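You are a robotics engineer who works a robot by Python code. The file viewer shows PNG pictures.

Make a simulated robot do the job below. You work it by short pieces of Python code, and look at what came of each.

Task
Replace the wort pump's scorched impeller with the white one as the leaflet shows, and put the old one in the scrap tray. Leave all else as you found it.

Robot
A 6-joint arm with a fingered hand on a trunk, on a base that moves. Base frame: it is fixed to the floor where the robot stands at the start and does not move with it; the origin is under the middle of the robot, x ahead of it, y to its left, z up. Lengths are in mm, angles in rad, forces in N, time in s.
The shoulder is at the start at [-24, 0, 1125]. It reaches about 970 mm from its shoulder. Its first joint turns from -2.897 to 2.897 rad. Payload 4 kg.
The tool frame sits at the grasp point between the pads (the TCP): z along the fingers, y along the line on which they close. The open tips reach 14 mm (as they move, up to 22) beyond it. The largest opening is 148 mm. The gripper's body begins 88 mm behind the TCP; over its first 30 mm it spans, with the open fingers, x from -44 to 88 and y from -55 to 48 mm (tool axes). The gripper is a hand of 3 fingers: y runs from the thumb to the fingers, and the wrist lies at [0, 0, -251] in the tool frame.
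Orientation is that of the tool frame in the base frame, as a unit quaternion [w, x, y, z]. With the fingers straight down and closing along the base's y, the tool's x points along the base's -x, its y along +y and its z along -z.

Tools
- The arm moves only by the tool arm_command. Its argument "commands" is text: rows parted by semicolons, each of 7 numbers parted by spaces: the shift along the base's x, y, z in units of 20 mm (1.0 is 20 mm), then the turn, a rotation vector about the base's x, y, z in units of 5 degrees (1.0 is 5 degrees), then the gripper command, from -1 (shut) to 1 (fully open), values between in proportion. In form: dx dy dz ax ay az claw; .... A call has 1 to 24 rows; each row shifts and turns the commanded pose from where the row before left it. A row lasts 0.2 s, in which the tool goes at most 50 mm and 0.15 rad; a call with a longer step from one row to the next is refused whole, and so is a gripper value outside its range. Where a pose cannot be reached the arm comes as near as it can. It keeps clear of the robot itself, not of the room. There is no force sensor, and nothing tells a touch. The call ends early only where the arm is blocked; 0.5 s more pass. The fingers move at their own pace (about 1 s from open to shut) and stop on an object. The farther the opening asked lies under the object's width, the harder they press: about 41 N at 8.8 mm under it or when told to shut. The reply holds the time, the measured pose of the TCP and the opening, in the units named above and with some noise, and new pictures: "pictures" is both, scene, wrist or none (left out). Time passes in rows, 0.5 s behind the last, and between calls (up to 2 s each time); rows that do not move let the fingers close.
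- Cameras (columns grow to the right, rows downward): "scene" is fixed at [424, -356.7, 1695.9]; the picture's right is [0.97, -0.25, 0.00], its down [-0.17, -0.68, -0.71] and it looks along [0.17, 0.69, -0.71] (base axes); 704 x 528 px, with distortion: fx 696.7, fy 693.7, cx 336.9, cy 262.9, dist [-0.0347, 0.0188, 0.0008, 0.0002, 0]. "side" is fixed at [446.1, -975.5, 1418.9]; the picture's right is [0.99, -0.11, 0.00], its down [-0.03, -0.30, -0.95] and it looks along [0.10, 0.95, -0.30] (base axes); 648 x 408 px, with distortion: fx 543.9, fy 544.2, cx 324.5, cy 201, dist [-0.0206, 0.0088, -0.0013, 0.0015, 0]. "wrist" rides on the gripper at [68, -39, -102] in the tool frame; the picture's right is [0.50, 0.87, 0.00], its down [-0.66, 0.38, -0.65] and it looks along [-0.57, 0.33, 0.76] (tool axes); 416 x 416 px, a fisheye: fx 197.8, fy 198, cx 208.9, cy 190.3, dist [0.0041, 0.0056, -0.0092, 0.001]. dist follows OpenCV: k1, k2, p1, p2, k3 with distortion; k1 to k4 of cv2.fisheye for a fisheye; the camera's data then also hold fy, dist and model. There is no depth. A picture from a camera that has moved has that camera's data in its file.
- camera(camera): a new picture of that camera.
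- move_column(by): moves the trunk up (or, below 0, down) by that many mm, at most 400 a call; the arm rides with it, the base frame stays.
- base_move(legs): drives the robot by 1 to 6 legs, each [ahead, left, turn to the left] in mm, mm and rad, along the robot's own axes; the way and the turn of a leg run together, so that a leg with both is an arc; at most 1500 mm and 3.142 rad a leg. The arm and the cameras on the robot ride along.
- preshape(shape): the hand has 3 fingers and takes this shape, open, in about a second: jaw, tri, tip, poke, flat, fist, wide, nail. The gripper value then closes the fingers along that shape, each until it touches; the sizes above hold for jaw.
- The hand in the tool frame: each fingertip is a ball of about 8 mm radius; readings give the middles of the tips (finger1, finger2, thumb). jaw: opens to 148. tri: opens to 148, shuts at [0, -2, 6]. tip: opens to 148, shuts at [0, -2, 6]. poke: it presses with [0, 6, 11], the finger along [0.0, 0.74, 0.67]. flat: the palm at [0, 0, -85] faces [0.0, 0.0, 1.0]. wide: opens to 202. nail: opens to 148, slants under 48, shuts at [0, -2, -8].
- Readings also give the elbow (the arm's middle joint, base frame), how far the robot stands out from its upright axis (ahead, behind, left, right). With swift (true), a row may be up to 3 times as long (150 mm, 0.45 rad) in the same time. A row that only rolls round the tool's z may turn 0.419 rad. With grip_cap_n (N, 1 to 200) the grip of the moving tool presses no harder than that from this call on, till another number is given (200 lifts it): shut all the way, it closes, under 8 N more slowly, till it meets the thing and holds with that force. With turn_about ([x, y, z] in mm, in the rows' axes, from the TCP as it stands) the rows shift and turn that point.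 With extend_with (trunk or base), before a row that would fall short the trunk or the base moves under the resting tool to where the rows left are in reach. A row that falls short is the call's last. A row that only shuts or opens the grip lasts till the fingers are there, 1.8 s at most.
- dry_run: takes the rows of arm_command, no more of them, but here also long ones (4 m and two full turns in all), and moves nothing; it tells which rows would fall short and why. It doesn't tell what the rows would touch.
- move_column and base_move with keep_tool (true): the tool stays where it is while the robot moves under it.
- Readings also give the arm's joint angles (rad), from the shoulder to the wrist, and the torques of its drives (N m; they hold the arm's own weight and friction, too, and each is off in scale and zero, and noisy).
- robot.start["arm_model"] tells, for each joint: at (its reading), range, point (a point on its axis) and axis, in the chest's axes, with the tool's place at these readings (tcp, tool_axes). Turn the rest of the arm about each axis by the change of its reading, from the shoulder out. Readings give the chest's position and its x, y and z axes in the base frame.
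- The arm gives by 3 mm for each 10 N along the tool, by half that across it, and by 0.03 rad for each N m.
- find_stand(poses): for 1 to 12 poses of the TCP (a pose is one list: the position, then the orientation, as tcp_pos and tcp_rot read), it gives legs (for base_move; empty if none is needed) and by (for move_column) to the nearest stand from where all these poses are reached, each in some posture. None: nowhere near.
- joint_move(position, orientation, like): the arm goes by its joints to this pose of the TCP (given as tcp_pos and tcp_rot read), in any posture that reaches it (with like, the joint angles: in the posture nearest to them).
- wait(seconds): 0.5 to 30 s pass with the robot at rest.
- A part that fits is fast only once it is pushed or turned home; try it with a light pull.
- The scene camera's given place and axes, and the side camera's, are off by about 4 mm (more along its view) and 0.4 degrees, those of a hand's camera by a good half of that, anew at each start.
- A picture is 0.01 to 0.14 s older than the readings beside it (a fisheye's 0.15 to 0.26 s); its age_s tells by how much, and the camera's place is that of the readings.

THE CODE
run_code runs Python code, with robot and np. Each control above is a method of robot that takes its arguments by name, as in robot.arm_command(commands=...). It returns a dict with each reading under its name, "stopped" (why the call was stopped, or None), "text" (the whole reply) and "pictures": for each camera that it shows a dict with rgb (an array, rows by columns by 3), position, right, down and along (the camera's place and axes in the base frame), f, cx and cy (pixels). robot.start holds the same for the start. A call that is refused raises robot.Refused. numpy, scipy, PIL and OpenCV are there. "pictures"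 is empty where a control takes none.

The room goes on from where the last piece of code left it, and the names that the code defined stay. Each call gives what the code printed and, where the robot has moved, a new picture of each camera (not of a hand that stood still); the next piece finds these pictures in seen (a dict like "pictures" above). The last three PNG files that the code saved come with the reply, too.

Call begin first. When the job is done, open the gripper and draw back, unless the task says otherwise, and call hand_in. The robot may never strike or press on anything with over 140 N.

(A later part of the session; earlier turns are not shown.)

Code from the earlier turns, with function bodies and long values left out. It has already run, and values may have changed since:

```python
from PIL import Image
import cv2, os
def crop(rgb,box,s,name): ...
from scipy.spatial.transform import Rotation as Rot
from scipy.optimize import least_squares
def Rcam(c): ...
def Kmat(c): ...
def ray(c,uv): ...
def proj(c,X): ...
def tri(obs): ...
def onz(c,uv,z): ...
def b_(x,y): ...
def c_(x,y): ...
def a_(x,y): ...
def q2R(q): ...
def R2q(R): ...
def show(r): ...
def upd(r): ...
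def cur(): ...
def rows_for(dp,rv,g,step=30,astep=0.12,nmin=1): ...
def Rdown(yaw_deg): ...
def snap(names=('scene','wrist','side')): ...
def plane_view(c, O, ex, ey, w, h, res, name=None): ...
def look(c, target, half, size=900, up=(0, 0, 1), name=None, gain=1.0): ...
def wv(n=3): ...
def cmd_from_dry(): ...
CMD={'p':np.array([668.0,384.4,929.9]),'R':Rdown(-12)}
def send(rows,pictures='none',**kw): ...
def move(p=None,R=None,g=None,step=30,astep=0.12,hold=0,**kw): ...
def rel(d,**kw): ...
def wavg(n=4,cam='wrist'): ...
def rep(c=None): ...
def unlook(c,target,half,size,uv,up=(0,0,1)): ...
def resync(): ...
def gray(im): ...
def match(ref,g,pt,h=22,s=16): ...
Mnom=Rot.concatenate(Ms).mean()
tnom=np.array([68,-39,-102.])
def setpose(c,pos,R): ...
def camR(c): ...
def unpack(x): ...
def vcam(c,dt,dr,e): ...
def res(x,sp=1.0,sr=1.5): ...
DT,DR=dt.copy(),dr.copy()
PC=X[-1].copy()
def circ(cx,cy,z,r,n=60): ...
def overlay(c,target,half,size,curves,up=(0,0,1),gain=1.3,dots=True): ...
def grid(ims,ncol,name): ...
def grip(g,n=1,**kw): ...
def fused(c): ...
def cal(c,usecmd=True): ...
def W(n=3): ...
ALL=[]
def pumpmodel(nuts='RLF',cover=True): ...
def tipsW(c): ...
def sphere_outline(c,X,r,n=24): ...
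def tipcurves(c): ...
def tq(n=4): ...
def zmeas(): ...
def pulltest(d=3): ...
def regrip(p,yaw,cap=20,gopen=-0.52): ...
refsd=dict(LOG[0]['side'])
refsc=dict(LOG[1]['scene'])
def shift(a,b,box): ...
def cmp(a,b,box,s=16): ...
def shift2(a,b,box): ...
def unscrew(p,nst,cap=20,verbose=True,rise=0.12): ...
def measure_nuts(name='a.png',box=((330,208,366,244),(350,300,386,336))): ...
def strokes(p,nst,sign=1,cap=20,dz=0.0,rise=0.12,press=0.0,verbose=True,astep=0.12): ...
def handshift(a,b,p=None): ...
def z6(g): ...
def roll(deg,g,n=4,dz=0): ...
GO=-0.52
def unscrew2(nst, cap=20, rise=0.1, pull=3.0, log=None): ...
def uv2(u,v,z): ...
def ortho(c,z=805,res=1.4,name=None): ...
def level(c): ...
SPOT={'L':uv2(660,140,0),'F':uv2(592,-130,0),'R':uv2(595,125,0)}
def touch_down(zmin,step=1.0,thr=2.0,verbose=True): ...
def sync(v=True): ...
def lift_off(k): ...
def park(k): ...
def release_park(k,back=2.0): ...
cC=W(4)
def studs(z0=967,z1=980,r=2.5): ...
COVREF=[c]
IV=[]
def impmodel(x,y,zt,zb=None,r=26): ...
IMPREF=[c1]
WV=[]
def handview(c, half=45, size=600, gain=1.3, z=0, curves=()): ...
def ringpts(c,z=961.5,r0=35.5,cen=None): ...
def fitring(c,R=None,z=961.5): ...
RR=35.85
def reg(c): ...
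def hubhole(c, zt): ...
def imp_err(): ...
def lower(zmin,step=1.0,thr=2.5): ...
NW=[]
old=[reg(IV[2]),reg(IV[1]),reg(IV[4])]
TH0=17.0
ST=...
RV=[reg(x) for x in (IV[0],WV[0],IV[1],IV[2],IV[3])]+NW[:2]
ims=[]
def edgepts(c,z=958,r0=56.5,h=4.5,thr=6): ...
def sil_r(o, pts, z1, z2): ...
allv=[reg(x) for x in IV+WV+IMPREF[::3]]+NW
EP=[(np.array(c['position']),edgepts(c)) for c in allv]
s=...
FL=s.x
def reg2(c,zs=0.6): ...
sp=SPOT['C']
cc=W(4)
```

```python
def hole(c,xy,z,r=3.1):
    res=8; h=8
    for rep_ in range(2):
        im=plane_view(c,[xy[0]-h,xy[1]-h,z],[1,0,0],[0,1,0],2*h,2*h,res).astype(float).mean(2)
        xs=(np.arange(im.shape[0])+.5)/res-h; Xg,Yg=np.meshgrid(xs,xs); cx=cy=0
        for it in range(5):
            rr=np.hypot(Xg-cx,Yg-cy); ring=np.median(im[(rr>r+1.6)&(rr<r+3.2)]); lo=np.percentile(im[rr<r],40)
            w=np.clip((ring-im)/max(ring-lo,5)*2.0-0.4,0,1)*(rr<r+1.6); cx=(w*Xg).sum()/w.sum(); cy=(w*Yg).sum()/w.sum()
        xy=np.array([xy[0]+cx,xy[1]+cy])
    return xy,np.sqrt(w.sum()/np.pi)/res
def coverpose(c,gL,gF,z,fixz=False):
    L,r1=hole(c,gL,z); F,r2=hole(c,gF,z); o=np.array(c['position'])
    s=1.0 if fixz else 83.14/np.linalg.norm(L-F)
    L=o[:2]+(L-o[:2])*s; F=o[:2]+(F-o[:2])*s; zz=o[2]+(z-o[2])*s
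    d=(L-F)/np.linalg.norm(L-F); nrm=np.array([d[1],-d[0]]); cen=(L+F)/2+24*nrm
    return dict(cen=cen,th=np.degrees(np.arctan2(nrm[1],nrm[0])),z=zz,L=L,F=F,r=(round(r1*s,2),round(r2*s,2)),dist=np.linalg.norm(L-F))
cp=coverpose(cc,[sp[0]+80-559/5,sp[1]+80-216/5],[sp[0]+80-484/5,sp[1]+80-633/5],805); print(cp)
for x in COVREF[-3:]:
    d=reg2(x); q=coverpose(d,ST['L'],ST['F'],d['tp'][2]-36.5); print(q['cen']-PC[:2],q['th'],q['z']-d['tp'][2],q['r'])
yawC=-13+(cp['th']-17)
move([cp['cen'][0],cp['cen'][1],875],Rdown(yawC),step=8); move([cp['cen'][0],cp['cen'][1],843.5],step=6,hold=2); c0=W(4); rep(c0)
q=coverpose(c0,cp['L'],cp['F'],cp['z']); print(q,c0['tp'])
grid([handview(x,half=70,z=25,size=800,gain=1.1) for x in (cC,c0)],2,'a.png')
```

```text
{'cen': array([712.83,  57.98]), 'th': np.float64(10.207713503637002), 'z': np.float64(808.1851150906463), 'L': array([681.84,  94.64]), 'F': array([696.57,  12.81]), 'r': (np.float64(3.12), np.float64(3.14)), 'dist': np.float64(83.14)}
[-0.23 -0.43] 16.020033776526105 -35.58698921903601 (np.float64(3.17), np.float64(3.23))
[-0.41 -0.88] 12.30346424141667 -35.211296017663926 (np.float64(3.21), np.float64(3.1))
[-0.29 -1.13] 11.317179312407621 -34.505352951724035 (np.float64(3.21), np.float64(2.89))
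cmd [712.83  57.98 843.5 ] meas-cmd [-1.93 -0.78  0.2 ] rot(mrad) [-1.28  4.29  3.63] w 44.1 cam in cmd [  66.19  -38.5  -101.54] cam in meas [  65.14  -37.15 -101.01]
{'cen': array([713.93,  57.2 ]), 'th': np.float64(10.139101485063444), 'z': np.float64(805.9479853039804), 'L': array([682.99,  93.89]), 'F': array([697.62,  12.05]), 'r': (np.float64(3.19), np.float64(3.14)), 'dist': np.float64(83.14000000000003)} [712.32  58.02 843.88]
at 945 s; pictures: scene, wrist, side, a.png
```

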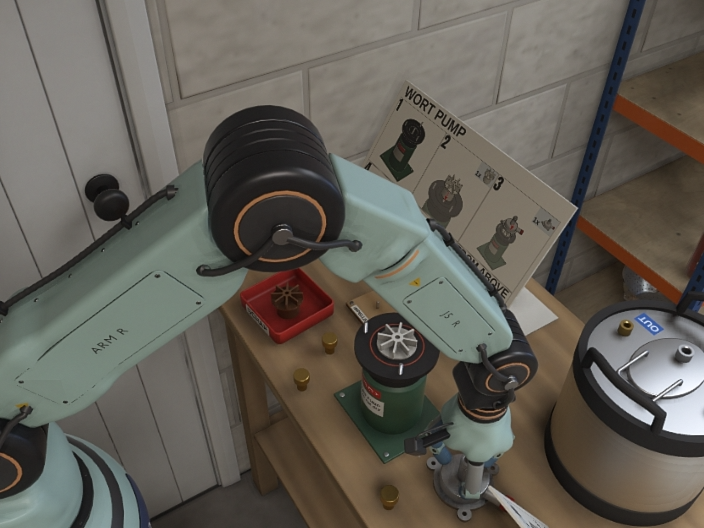

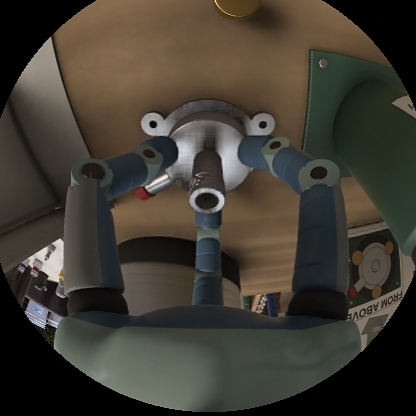

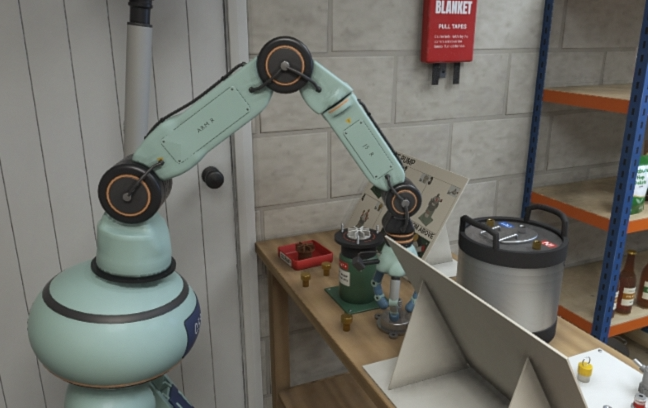

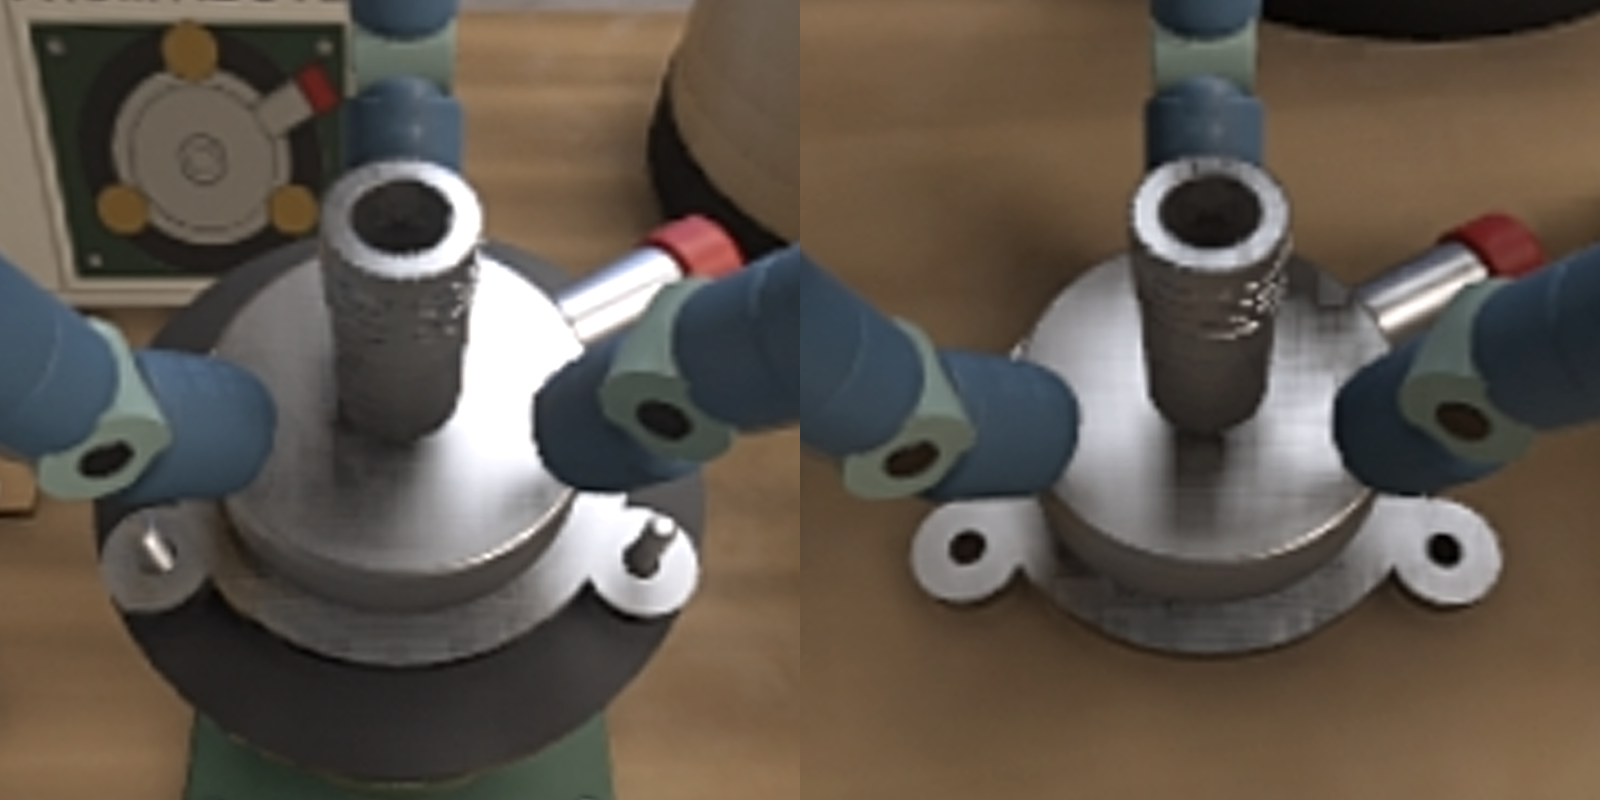

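```python
rel([1.4,-0.7,-1.5],hold=2); r=grip(-1,3,grip_cap_n=15); print(r['fingertips'])
def inhand(c,zl=36.5):
    # cover pose in a level frame that rides with the tool (yaw -13 frame, origin TCP)
    R=Rdown(-13); d=setpose(c,R.apply(tnom+DT),R*Mnom*Rot.from_rotvec(DR/1000))
    g=inhand.g; q=coverpose(d,g[0],g[1],-zl); inhand.g=(q['L'],q['F'])
    top,_=hole(d,[0,0],q['z']+58,r=6.3); q['top']=top; return q
inhand.g=(ST['L']-PC[:2],ST['F']-PC[:2])
def pr(q): print('cen',q['cen'],'th %.2f z %.2f'%(q['th'],q['z']),'top',q['top'],q['r'])
pr(inhand(c0)); c1=W(3); pr(inhand(c1))
for i in range(3):
    r=rel([0,0,8],step=3,hold=2); c2=W(3); pr(inhand(c2)); print(r['fingertips'])
upd(robot.wait(seconds=3)); c2=W(3); pr(inhand(c2))
grid([handview(x,half=70,z=25,size=800,gain=1.1) for x in (c1,c2)],2,'a.png')
```

```text
[[11.6, 7.8, 5.2], [-14.1, 8.3, 5.1], [0.1, -15.3, 5.3]]
cen [ 1.75 -0.63] th 16.78 z -37.96 top [ 2.27 -0.83] (np.float64(3.19), np.float64(3.15))
cen [ 0.57 -0.69] th 16.26 z -35.12 top [ 1.25 -1.03] (np.float64(3.15), np.float64(3.14))
cen [ 0.44 -0.18] th 14.78 z -35.14 top [ 0.94 -2.11] (np.float64(3.21), np.float64(3.12))
[[11.6, 7.8, 5.2], [-14.1, 8.3, 5.1], [0.0, -15.2, 5.7]]
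cen [ 0.06 -0.23] th 14.41 z -34.95 top [ 0.78 -2.33] (np.float64(3.27), np.float64(3.16))
[[11.6, 7.8, 5.2], [-14.1, 8.3, 5.1], [0.0, -15.2, 5.7]]
cen [-0.08 -0.46] th 15.53 z -35.10 top [ 0.69 -2.2 ] (np.float64(3.25), np.float64(3.18))
[[13.4, 5.3, 6.3], [-14.1, 8.3, 5.1], [-0.2, -16.1, 5.7]]
cen [-0.08 -0.56] th 15.38 z -35.12 top [ 0.68 -2.21] (np.float64(3.22), np.float64(3.21))
at 954 s; pictures: scene, wrist, side, a.png
```

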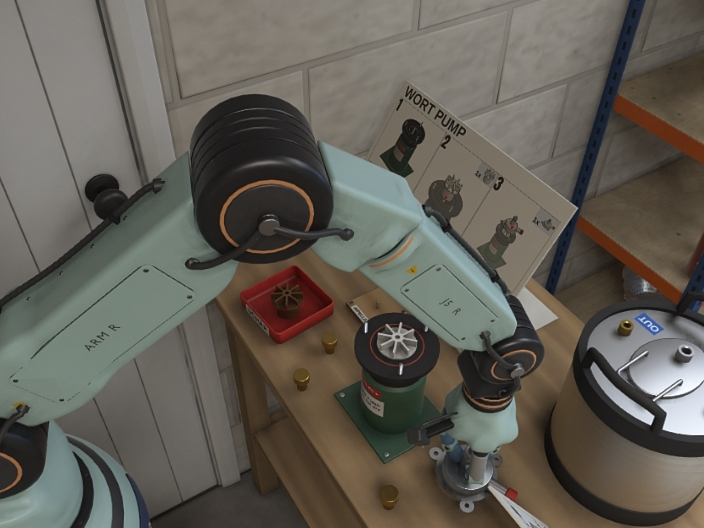

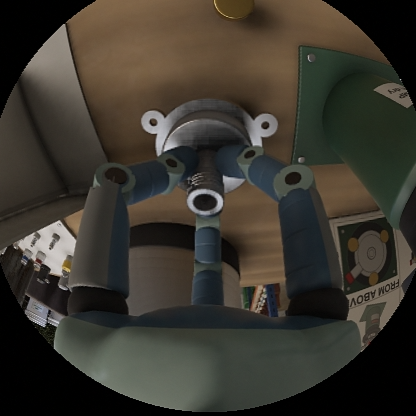

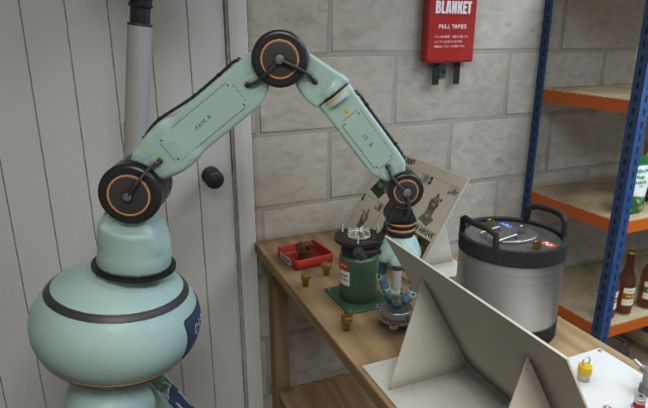

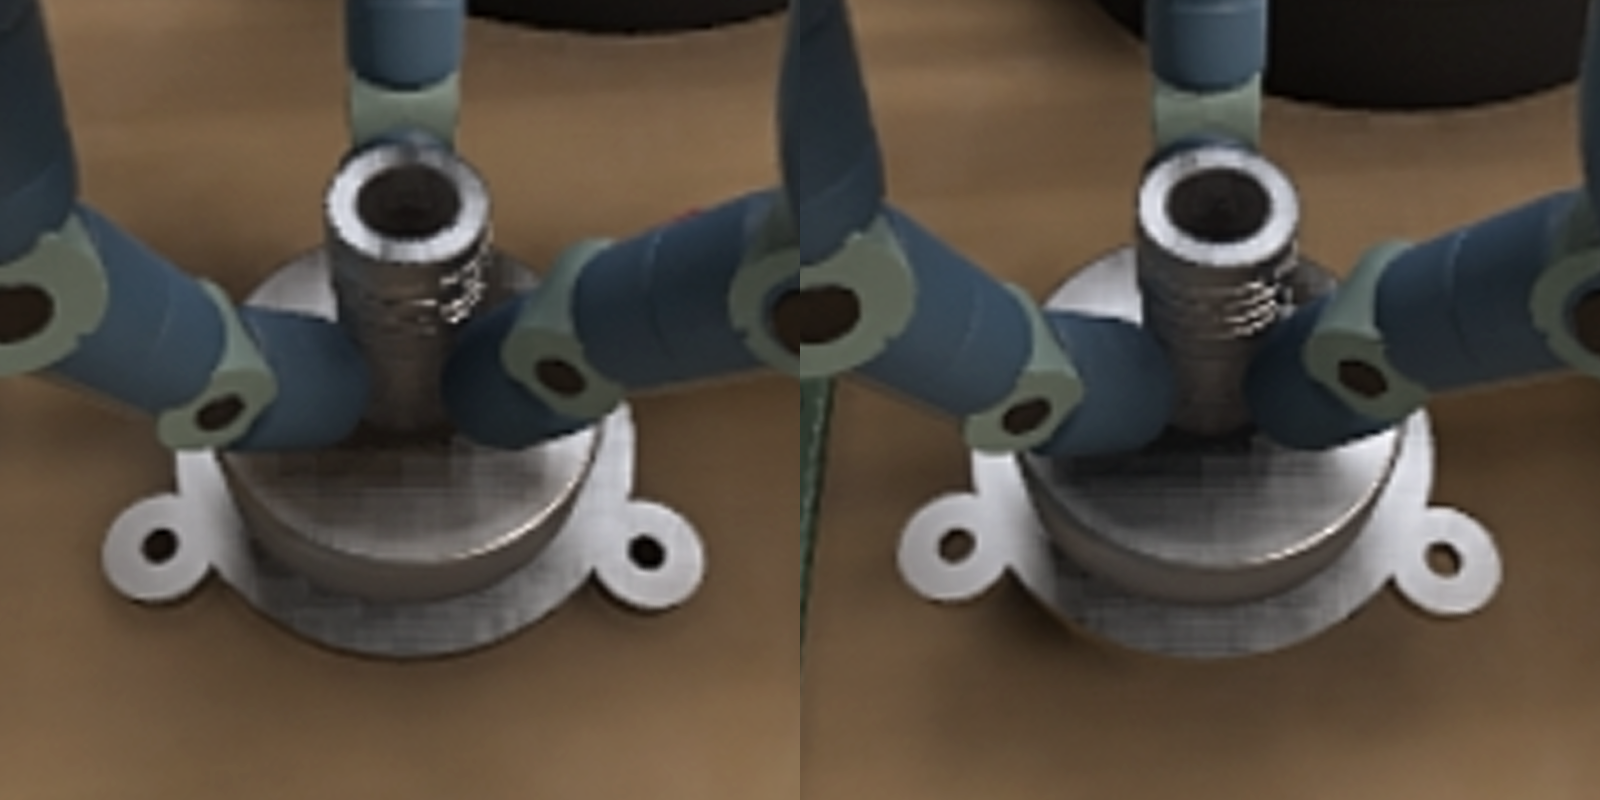

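```python
HT=58.7
CM=np.array([[48*np.cos(np.radians(137)),48*np.sin(np.radians(137)),0],[48*np.cos(np.radians(257)),48*np.sin(np.radians(257)),0],[0,0,HT]])
def cover6(c):
    # cover pose (lug-top centre, rotation from the wanted one) in the frame of camera c
    q=inhand(c); R=Rdown(-13); d=setpose(c,R.apply(tnom+DT),R*Mnom*Rot.from_rotvec(DR/1000))
    uv=proj(d,np.array([[*q['L'],q['z']],[*q['F'],q['z']],[*q['top'],q['z']+58]]))
    s=least_squares(lambda x:(proj(c,x[:3]+Rot.from_rotvec(x[3:]/1000).apply(CM))-uv).ravel(),[*(c['tp']-[0,0,35]),0,0,0])
    return s.x[:3],Rot.from_rotvec(s.x[3:]/1000)
for x in (c0,c1,c2): p_,R_=cover6(x); print(p_,np.degrees(R_.as_rotvec()))
for x in COVREF[-3:]: p_,R_=cover6(reg2(x)); print('ref',p_-[PC[0],PC[1],0],np.degrees(R_.as_rotvec()))
move([CMD['p'][0],CMD['p'][1],1065],step=12); move([PC[0],PC[1],1065],Rdown(-12),step=12,astep=0.05); move([PC[0],PC[1],1034],step=6,hold=2)
d=reg2(W(4)); p_,R_=cover6(d); print(d['fit'],p_-[PC[0],PC[1],0],np.degrees(R_.as_rotvec()))
def cover_servo(zl,n=4,tol=0.25):
    for i in range(n):
        d=reg2(W(3)); p_,R_=cover6(d); e=p_-[PC[0],PC[1],zl]; rv=np.degrees(R_.as_rotvec())
        hs=np.array([p_+R_.apply([48*np.cos(np.radians(a)),48*np.sin(np.radians(a)),-5.5]) for a in (17,137,257)])
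        he=hs[:,:2]-np.array([ST[k] for k in 'RLF'])
        print('e',e,'rot',rv,'holes',np.round(he,2).tolist(),'z',hs[:,2],d['fit'][1:])
        if np.abs(he).max()<tol*1.3 and abs(e[2])<0.8 and np.abs(rv[:2]).max()<0.5: return True,d
        Rc=Rot.from_rotvec(-R_.as_rotvec()*0.85); tp=d['tp']
        newtp=np.array([PC[0],PC[1],zl])+Rc.apply(tp-p_)
        move(CMD['p']+(newtp-tp)*0.85,Rc*CMD['R'],step=3,astep=0.02,hold=2)
    return False,d
ok,d=cover_servo(993)
grid([overlay(d,[PC[0],PC[1],975],75,800,[studs(961.5,981)]),look(wavg(3,'scene'),[PC[0],PC[1],985],70,800,gain=1.3)],2,'a.png')
```

```text
[713.93  57.18 806.09] [ 0.39 -0.23 -6.74]
[714.37  56.85 807.12] [ 0.44 -0.12 -7.25]
[714.43  56.6  831.55] [ 1.76 -0.16 -7.57]
ref [ -0.27  -0.38 986.06] [-0.46 -1.58 -1.31]
ref [ -0.41  -0.87 989.83] [ 0.04 -0.35 -4.72]
ref [ -0.31  -1.12 995.52] [ 0.06 -1.01 -5.75]
(array([ 0.4 , -0.46, -0.08]), 26, 18, 0.055) [  0.33  -1.15 999.07] [ 0.59 -0.16  0.63]
e [ 0.33 -1.15  6.09] rot [ 0.59 -0.15  0.64] holes [[0.19, -0.58], [-0.02, -1.49], [0.87, -1.21]] z [993.86 993.83 993.07] (26, 18, 0.044)
e [-0.44 -0.17  1.6 ] rot [ 0.19 -0.13  0.05] holes [[-0.44, -0.11], [-0.46, -0.18], [-0.39, -0.16]] z [989.24 989.13 988.92] (24, 0, 0.069)
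e [0.05 0.81 0.11] rot [ 0.2  -0.25 -0.32] holes [[0.15, 0.58], [0.26, 1.03], [-0.18, 0.89]] z [987.86 987.57 987.4 ] (27, 5, 0.065)
e [ 0.75 -0.82  0.58] rot [-0.22  0.02 -0.32] holes [[0.83, -1.1], [0.94, -0.64], [0.49, -0.78]] z [988.01 987.96 988.26] (29, 8, 0.073)
at 965 s; pictures: scene, wrist, side, a.png
```

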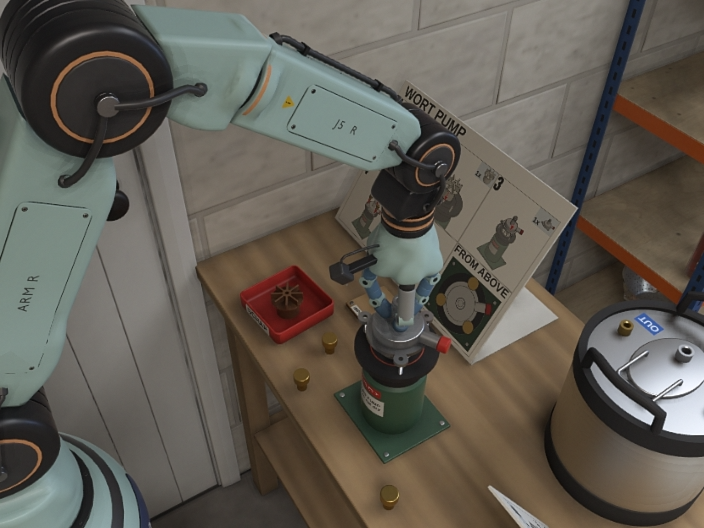

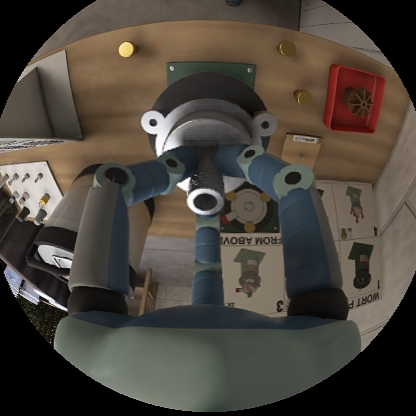

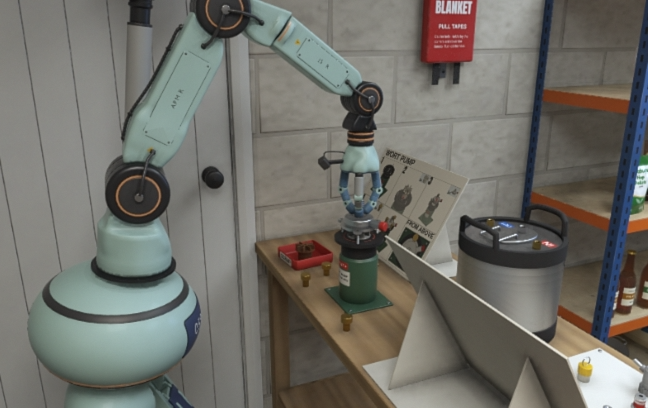

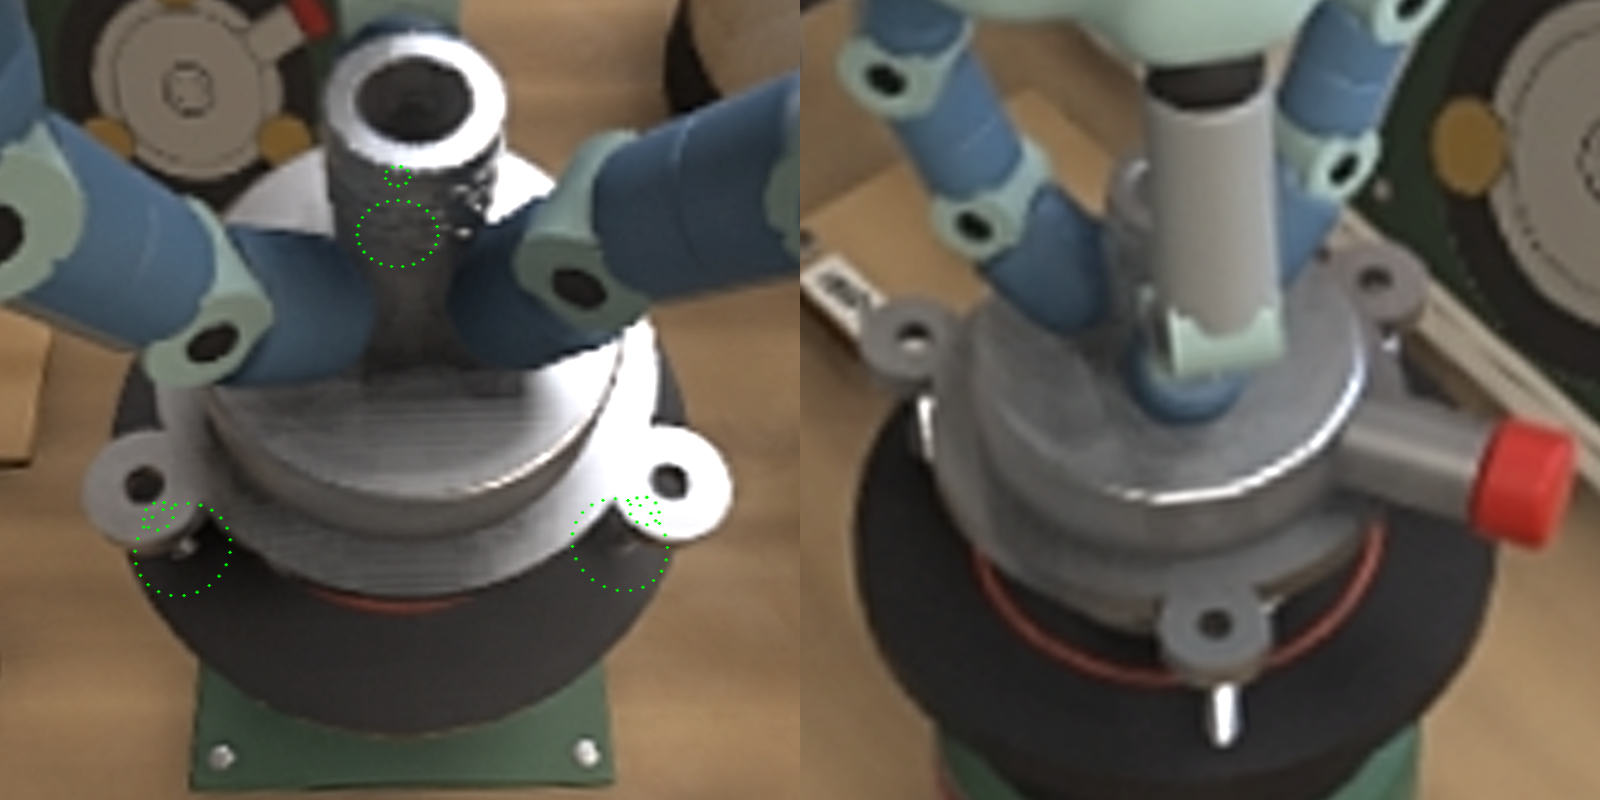

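```python
def cover_meas():
    d=reg2(W(3)); p_,R_=cover6(d); rv=np.degrees(R_.as_rotvec())
    hs=np.array([p_+R_.apply([48*np.cos(np.radians(a)),48*np.sin(np.radians(a)),-5.5]) for a in (17,137,257)])
    he=hs[:,:2]-np.array([ST[k] for k in 'RLF'])
    print('rot',rv,'holes',np.round(he,2).tolist(),'z',hs[:,2],d['fit'][1:]); return d,p_,R_,he,hs
for i in range(8):
    d,p_,R_,he,hs=cover_meas()
    if np.linalg.norm(he,axis=1).max()<0.45 and hs[:,2].mean()<983.5: print('aligned'); break
    m=he.mean(0); dz=982.6-hs[:,2].mean()
    move(CMD['p']+[-0.6*m[0],-0.6*m[1],dz*0.8],Rot.from_rotvec([0,0,-0.6*R_.as_rotvec()[2]])*CMD['R'],step=2,hold=2)
z0=CMD['p'][2]
ok=lower(z0-5,step=1.0,thr=2.2); print('contact',ok)
d,p_,R_,he,hs=cover_meas()
grid([overlay(d,[PC[0],PC[1],975],75,800,[studs(961.5,981)]),look(wavg(3,'scene'),[PC[0],PC[1],985],70,800,gain=1.3)],2,'a.png')
```

```text
rot [-0.1  -0.12  0.13] holes [[-1.2, -0.14], [-1.25, -0.33], [-1.06, -0.27]] z [987.2  986.99 987.19] (28, 0, 0.086)
rot [-0.2   0.46  0.09] holes [[0.98, -0.07], [0.95, -0.19], [1.07, -0.16]] z [982.91 983.5  983.58] (32, 0, 0.069)
rot [-0.13  0.38 -0.01] holes [[0.22, 0.06], [0.22, 0.07], [0.21, 0.06]] z [982.41 982.91 982.93] (30, 0, 0.069)
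aligned
z 1021.7 dz 0.8 t1 -0.6 t2 -17.2 t4 -6.2 t5 -0.01 0.01
z 1020.7 dz 0.9 t1 -0.6 t2 -17.2 t4 -6.3 t5 -0.03 0.05
z 1019.7 dz 0.3 t1 -0.7 t2 -17.3 t4 -6.3 t5 -0.02 0.07
z 1018.7 dz -0.2 t1 -0.6 t2 -17.1 t4 -6.3 t5 -0.06 0.07
z 1017.7 dz -0.7 t1 -0.7 t2 -17.0 t4 -6.4 t5 -0.02 0.07
contact False
rot [-0.41  0.92 -0.45] holes [[-0.68, -0.94], [-0.52, -0.3], [-1.14, -0.49]] z [976.9  978.07 978.25] (29, 0, 0.068)
at 972 s; pictures: scene, wrist, side, a.png
```

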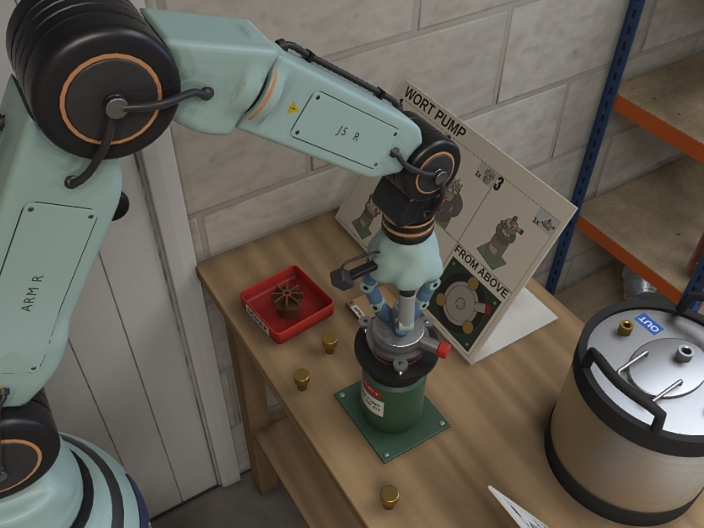

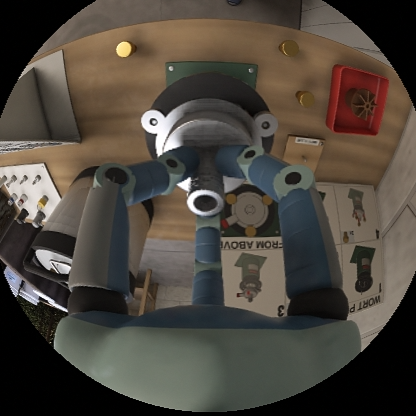

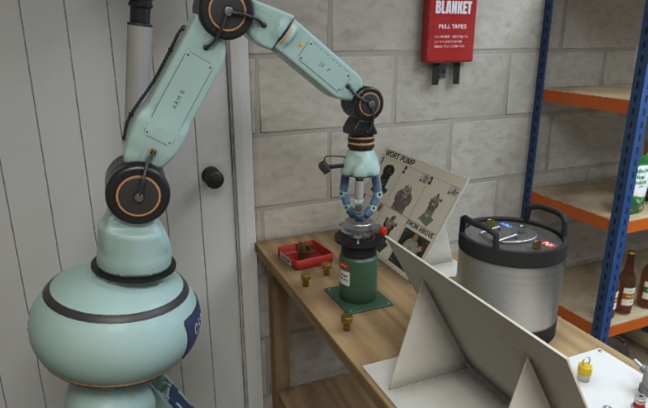

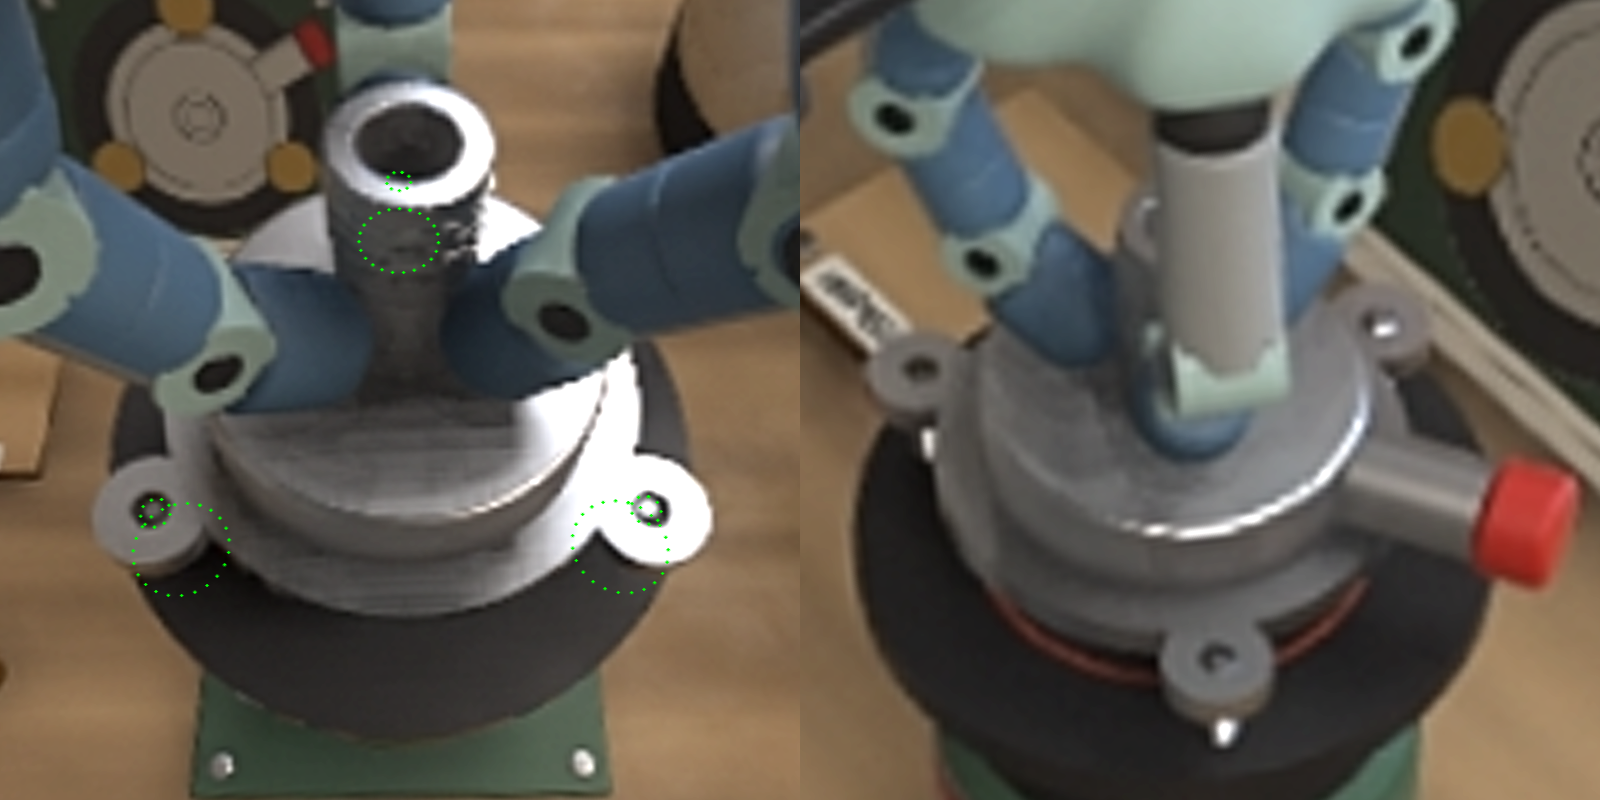

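```python
rel([0.3,0.2,0]); ok=lower(997,step=1.0,thr=4.0); print('contact',ok)
d=reg2(W(4)); print(d['tp'],d['fit'])
grid([overlay(x,[PC[0],PC[1],975],75,800,[studs(967,981),circ(PC[0],PC[1],1025,10.5,30)]) for x in (reg2(COVREF[0]),d)],2,'a.png')
```

```text
z 1016.7 dz 0.6 t1 -0.2 t2 -16.9 t4 -6.8 t5 0.10 -0.02
z 1015.7 dz -0.1 t1 -0.6 t2 -17.5 t4 -6.5 t5 -0.01 0.09
z 1014.7 dz -0.1 t1 -0.6 t2 -17.1 t4 -6.3 t5 -0.01 0.04
z 1013.7 dz 0.2 t1 -0.6 t2 -17.0 t4 -6.3 t5 -0.01 0.04
z 1012.7 dz 0.8 t1 -0.6 t2 -17.1 t4 -6.4 t5 -0.01 0.00
z 1011.7 dz -0.5 t1 -0.7 t2 -17.2 t4 -6.4 t5 -0.02 0.00
z 1010.7 dz -0.7 t1 -0.6 t2 -17.2 t4 -6.2 t5 -0.01 0.02
z 1009.7 dz 0.4 t1 -0.6 t2 -17.4 t4 -6.4 t5 -0.01 0.04
z 1008.7 dz 1.3 t1 -0.7 t2 -17.5 t4 -6.2 t5 -0.04 0.05
z 1007.7 dz 1.2 t1 -0.7 t2 -17.5 t4 -6.3 t5 -0.03 -0.02
z 1006.7 dz 0.1 t1 -0.7 t2 -17.5 t4 -6.3 t5 0.00 -0.03
z 1005.7 dz 0.8 t1 -0.6 t2 -17.4 t4 -6.4 t5 -0.01 0.09
z 1004.7 dz -0.8 t1 -0.8 t2 -17.8 t4 -6.3 t5 -0.02 0.08
z 1003.7 dz 0.4 t1 -0.7 t2 -17.3 t4 -6.2 t5 -0.03 0.05
z 1002.7 dz 1.2 t1 -1.0 t2 -17.1 t4 -6.5 t5 -0.03 0.05
z 1001.7 dz 0.8 t1 -0.7 t2 -17.3 t4 -6.0 t5 -0.03 0.00
z 1000.7 dz 1.4 t1 -0.6 t2 -15.5 t4 -5.1 t5 0.04 0.09
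z 999.7 dz 2.0 t1 -0.0 t2 -14.7 t4 -5.4 t5 -0.13 -0.37
z 998.7 dz 2.8 t1 0.4 t2 -14.0 t4 -3.8 t5 -0.38 0.23
contact True
[ 651.89  196.61 1001.58] (array([ 0.16, -0.69,  1.34]), 40, 0, 0.103)
at 987 s; pictures: scene, wrist, side, a.png
```

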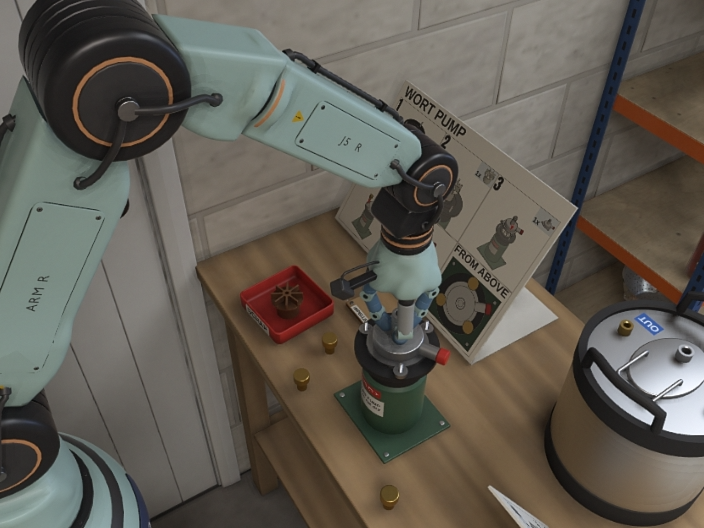

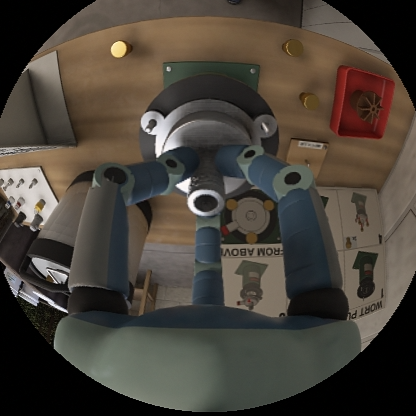

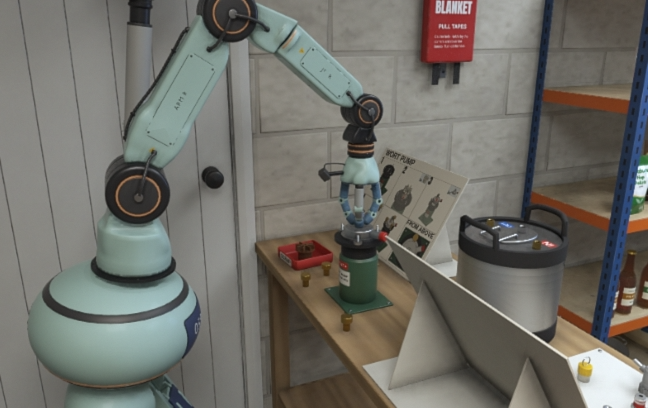

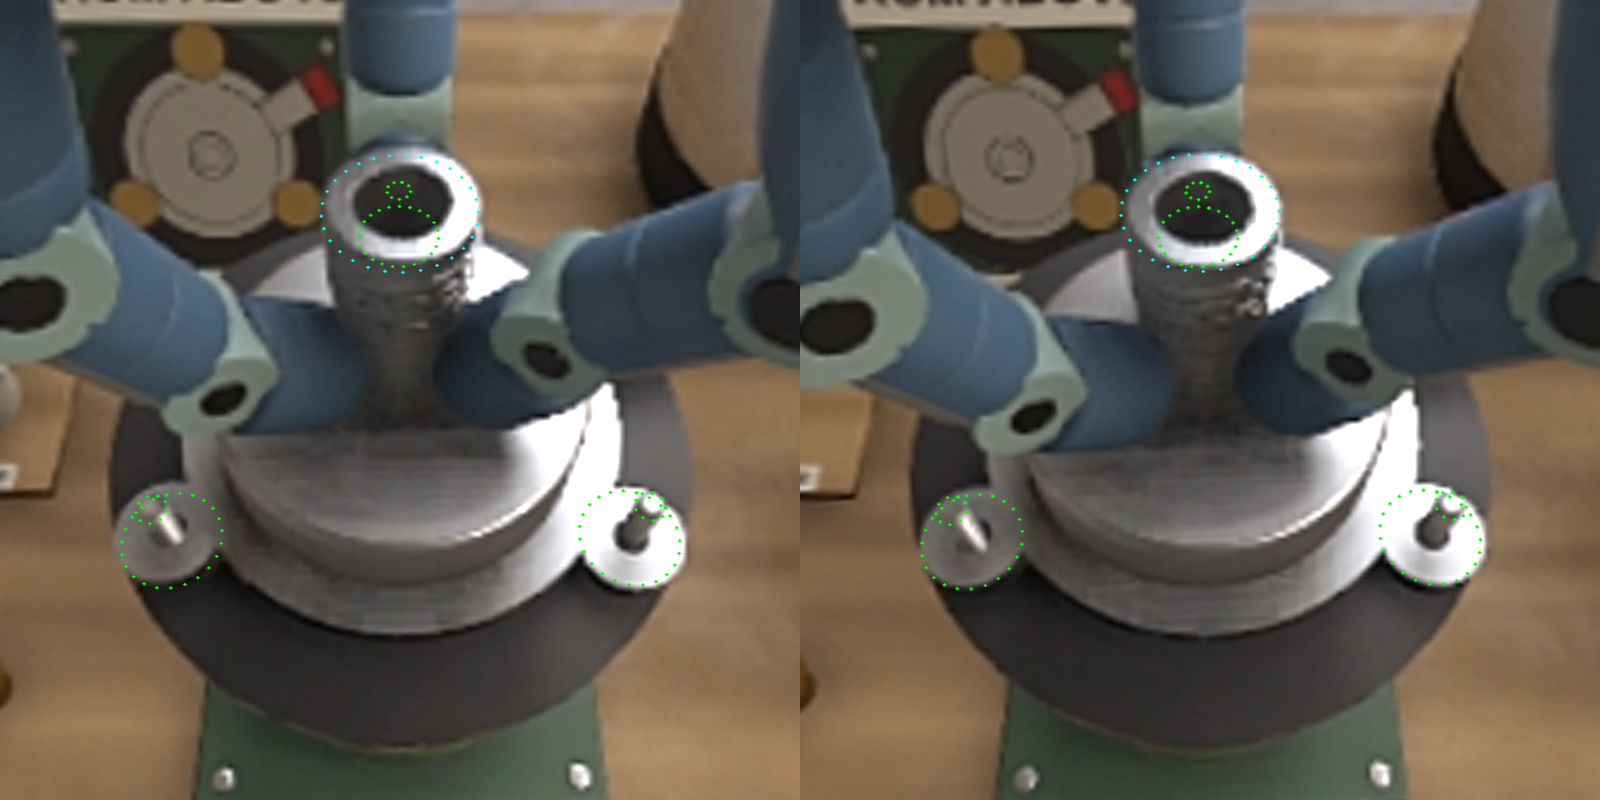

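```python
rel([0,0,2.5],hold=1); grip(-0.68,2); grip(-0.4,1); move([PC[0],PC[1],1060],step=10); 
sp=SPOT['L']; move([sp[0],sp[1],1060],Rdown(-13),g=GO); move([sp[0],sp[1],865],step=20,hold=2); sync()
sd=wavg(5,'side'); sc=wavg(5,'scene')
Image.fromarray(np.vstack([cmp(refsd['rgb'],sd['rgb'],(328,202,394,254),8),cmp(refsc['rgb'],sc['rgb'],(386,300,452,380),8)])).save('b.png')
print('inlet',shift2(refsc['rgb'],sc['rgb'],(392,308,409,326)),'cap',shift2(refsc['rgb'],sc['rgb'],(428,345,452,366)))
move([sp[0],sp[1],845],Rdown(-13),step=8,hold=2); c=W(3); rep(c)
Image.fromarray(overlay(c,[sp[0],sp[1],825],40,700,[circ(sp[0],sp[1],833,12,24),circ(sp[0],sp[1],801,8,24),tipcurves(c)])).save('a.png')
```

```text
sync: cmd [589.08 328.91 865.  ] dry [589.1  328.32 865.8 ] fused [589.42 326.03 864.74] rot [-5.14 -1.28  1.17]
inlet [0.53, 0.48, 0.97] cap [0.15, 0.43, 0.99]
cmd [589.08 328.91 845.  ] meas-cmd [-1.98  0.29  0.2 ] rot(mrad) [ 3.75 -2.44  2.49] w 35.3 cam in cmd [  66.91  -38.72 -100.9 ] cam in meas [  64.85  -37.97 -100.96]
at 997 s; pictures: scene, wrist, side, b.png, a.png
```

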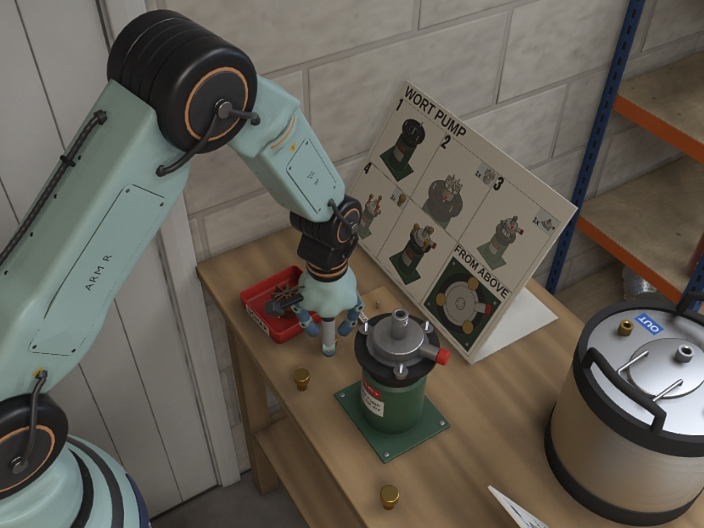

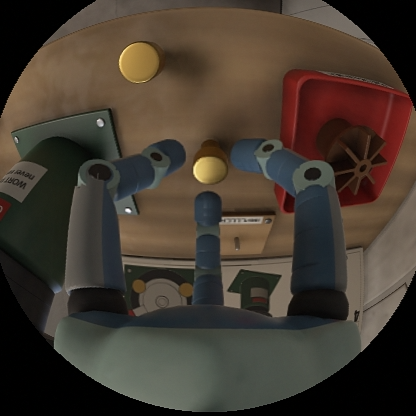

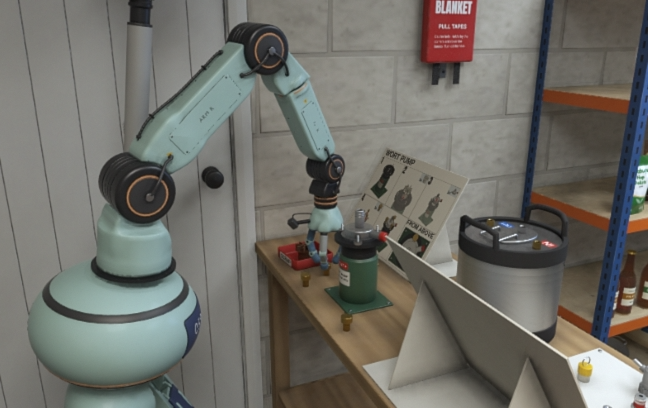

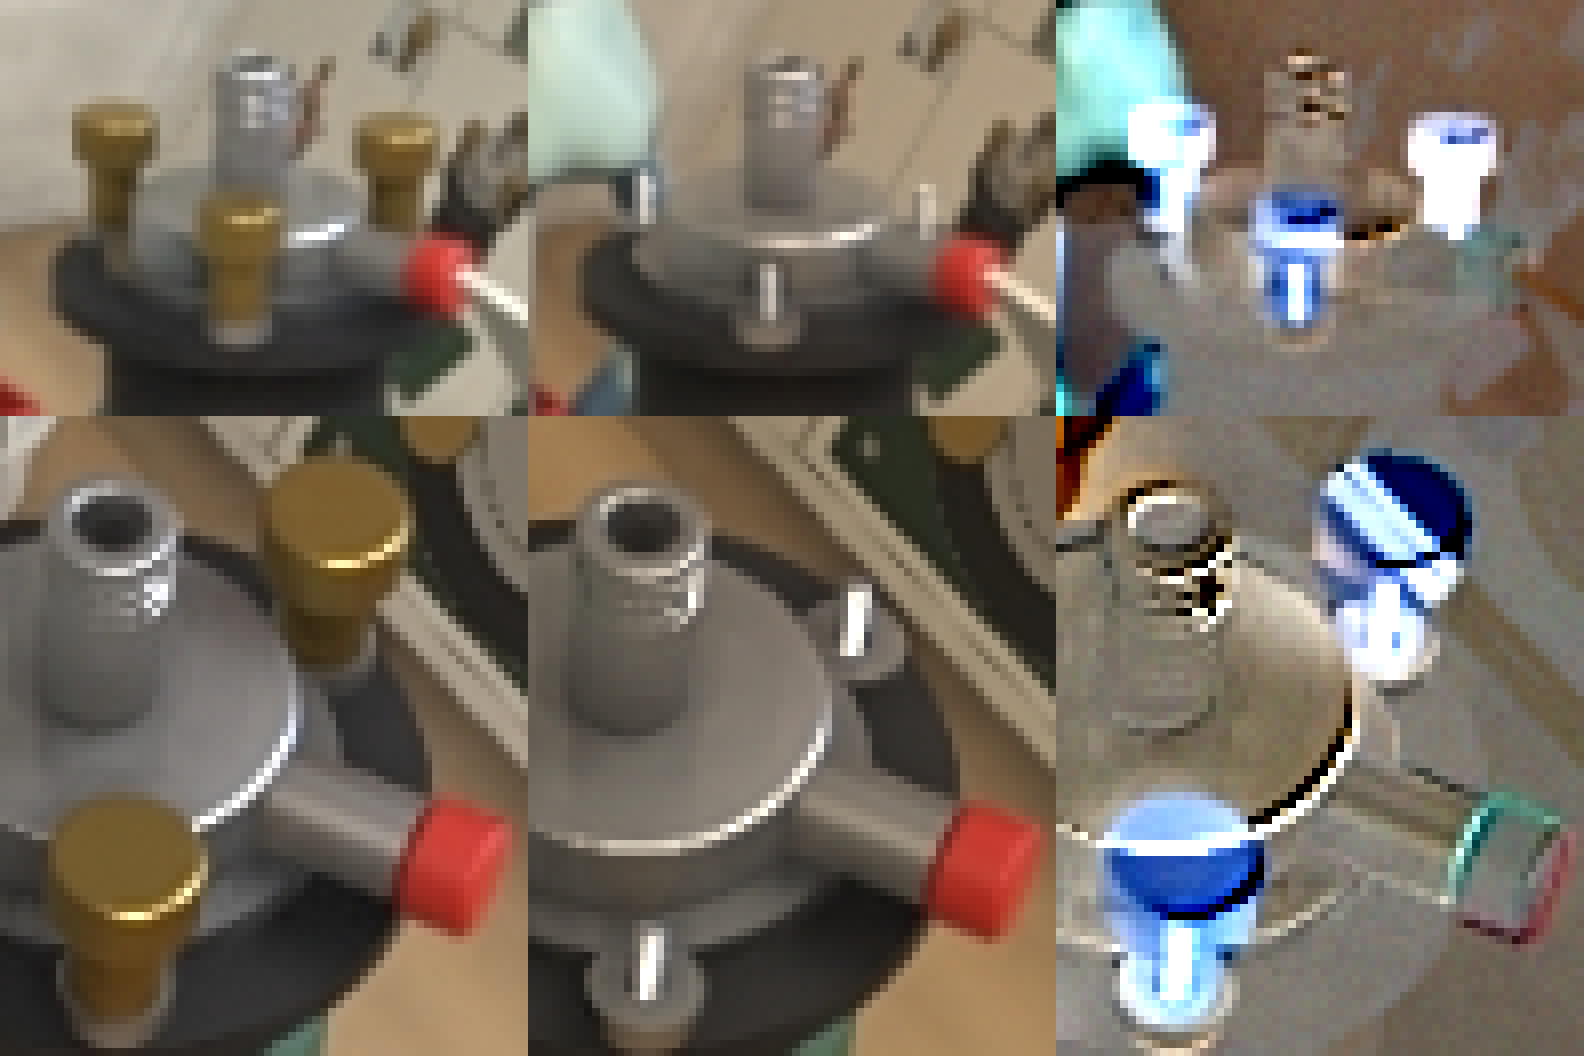

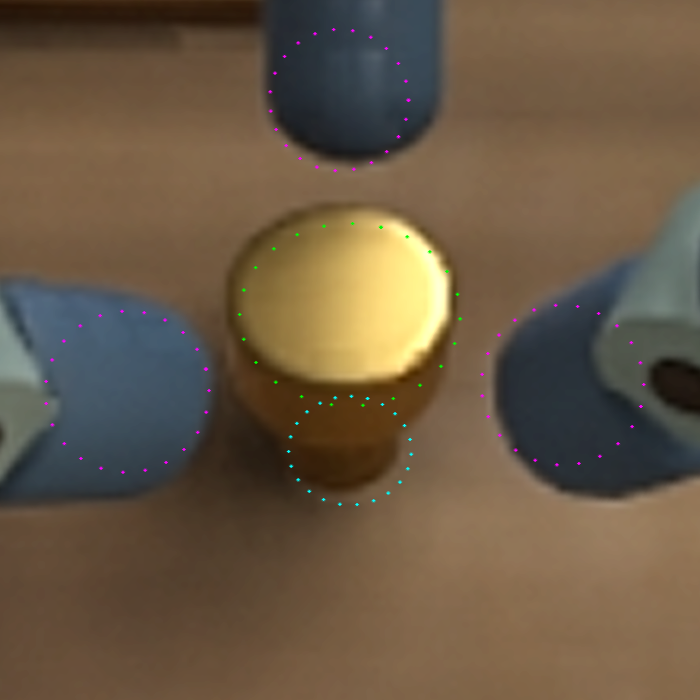

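```python
def nutfit(c,xy,z,R=12.0,free=False,dbg=False):
    xy=np.array(xy[:2],float)
    for it,h in enumerate((3.2,2.0,1.5)):
        a=np.radians(np.arange(0,360,5)); rr=np.arange(R-h-0.5,R+h+.51,0.125)
        Pp=np.stack([xy[0]+np.outer(np.cos(a),rr),xy[1]+np.outer(np.sin(a),rr),np.full((len(a),len(rr)),z)],-1)
        uv=proj(c,Pp.reshape(-1,3)).reshape(len(a),len(rr),2).astype(np.float32)
        im=cv2.remap(c['rgb'].astype(np.float32),uv[...,0],uv[...,1],cv2.INTER_CUBIC)
        b=np.sqrt(np.clip(0.5*(im[...,0]+im[...,1])-im[...,2]+15,1,None))   # brassiness
        g=b[:,:-4]-b[:,4:]; rm=rr[2:-2]; j=g.argmax(1); s=g.max(1)
        okk=(s>0.55)&(j>0)&(j<g.shape[1]-1)
        pts=np.stack([xy[0]+rm[j]*np.cos(a),xy[1]+rm[j]*np.sin(a)],1)[okk]
        sol=least_squares(lambda x:np.hypot(*(pts-x[:2]).T)-x[2],[*xy,R],loss='cauchy',f_scale=0.25); xy=sol.x[:2]
    if dbg: return sol.x,pts
    return sol.x,len(pts),float(np.median(np.abs(sol.fun)))
tests=[]
for i,x in enumerate(ALL[:60]):
    p=x['tp']
    for k in 'LFR':
        if np.linalg.norm(p[:2]-ST[k])<3 and 995<p[2]<1035 and x['r']['clock']<(76 if k=='L' else 377 if k=='F' else 586) and x['r']['clock']>(0 if k=='L' else 370 if k=='F' else 580):
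            d=reg2(x); f=nutfit(d,ST[k],999.7); print(i,k,round(p[2]),x['r']['grip_width'],d['fit'][1],f[0]-[*ST[k],0],f[1:]); tests.append((d,k))
print(nutfit(c,[590.7,330.3],834))
ims=[]
for d,k in tests[:7]:
    x,pts=nutfit(d,ST[k],999.7,dbg=True); ims.append(overlay(d,[*ST[k],990],24,450,[np.c_[pts,np.full(len(pts),999.7)],circ(*ST[k],967,8,24)],gain=1.1))
x,pts=nutfit(c,[590.7,330.3],834,dbg=True); ims.append(overlay(c,[*x[:2],824],24,450,[np.c_[pts,np.full(len(pts),834)],circ(*x[:2],801.3,8,24)],gain=1.1))
grid(ims,4,'a.png')
```

```text
0 L 1032 43.8 20 [ 0.45 -0.2  12.32] (49, 0.21487594793706677)
1 L 1001 43.8 21 [ 0.67 -0.53 12.03] (46, 0.27083902404149107)
2 L 999 20.2 22 [ 0.52  0.07 12.64] (54, 0.22424410831683872)
3 L 999 18.9 21 [ 0.67 -0.23 12.33] (53, 0.25829898039096655)
4 L 1000 18.6 21 [ 0.95 -0.33 12.13] (53, 0.2840819607674465)
5 L 1000 18.6 21 [ 1.08 -0.34 11.94] (54, 0.29212172757199095)
(array([589.98, 330.73,  12.33]), 26, 0.08688392448032278)
at 997 s; pictures: a.png
```

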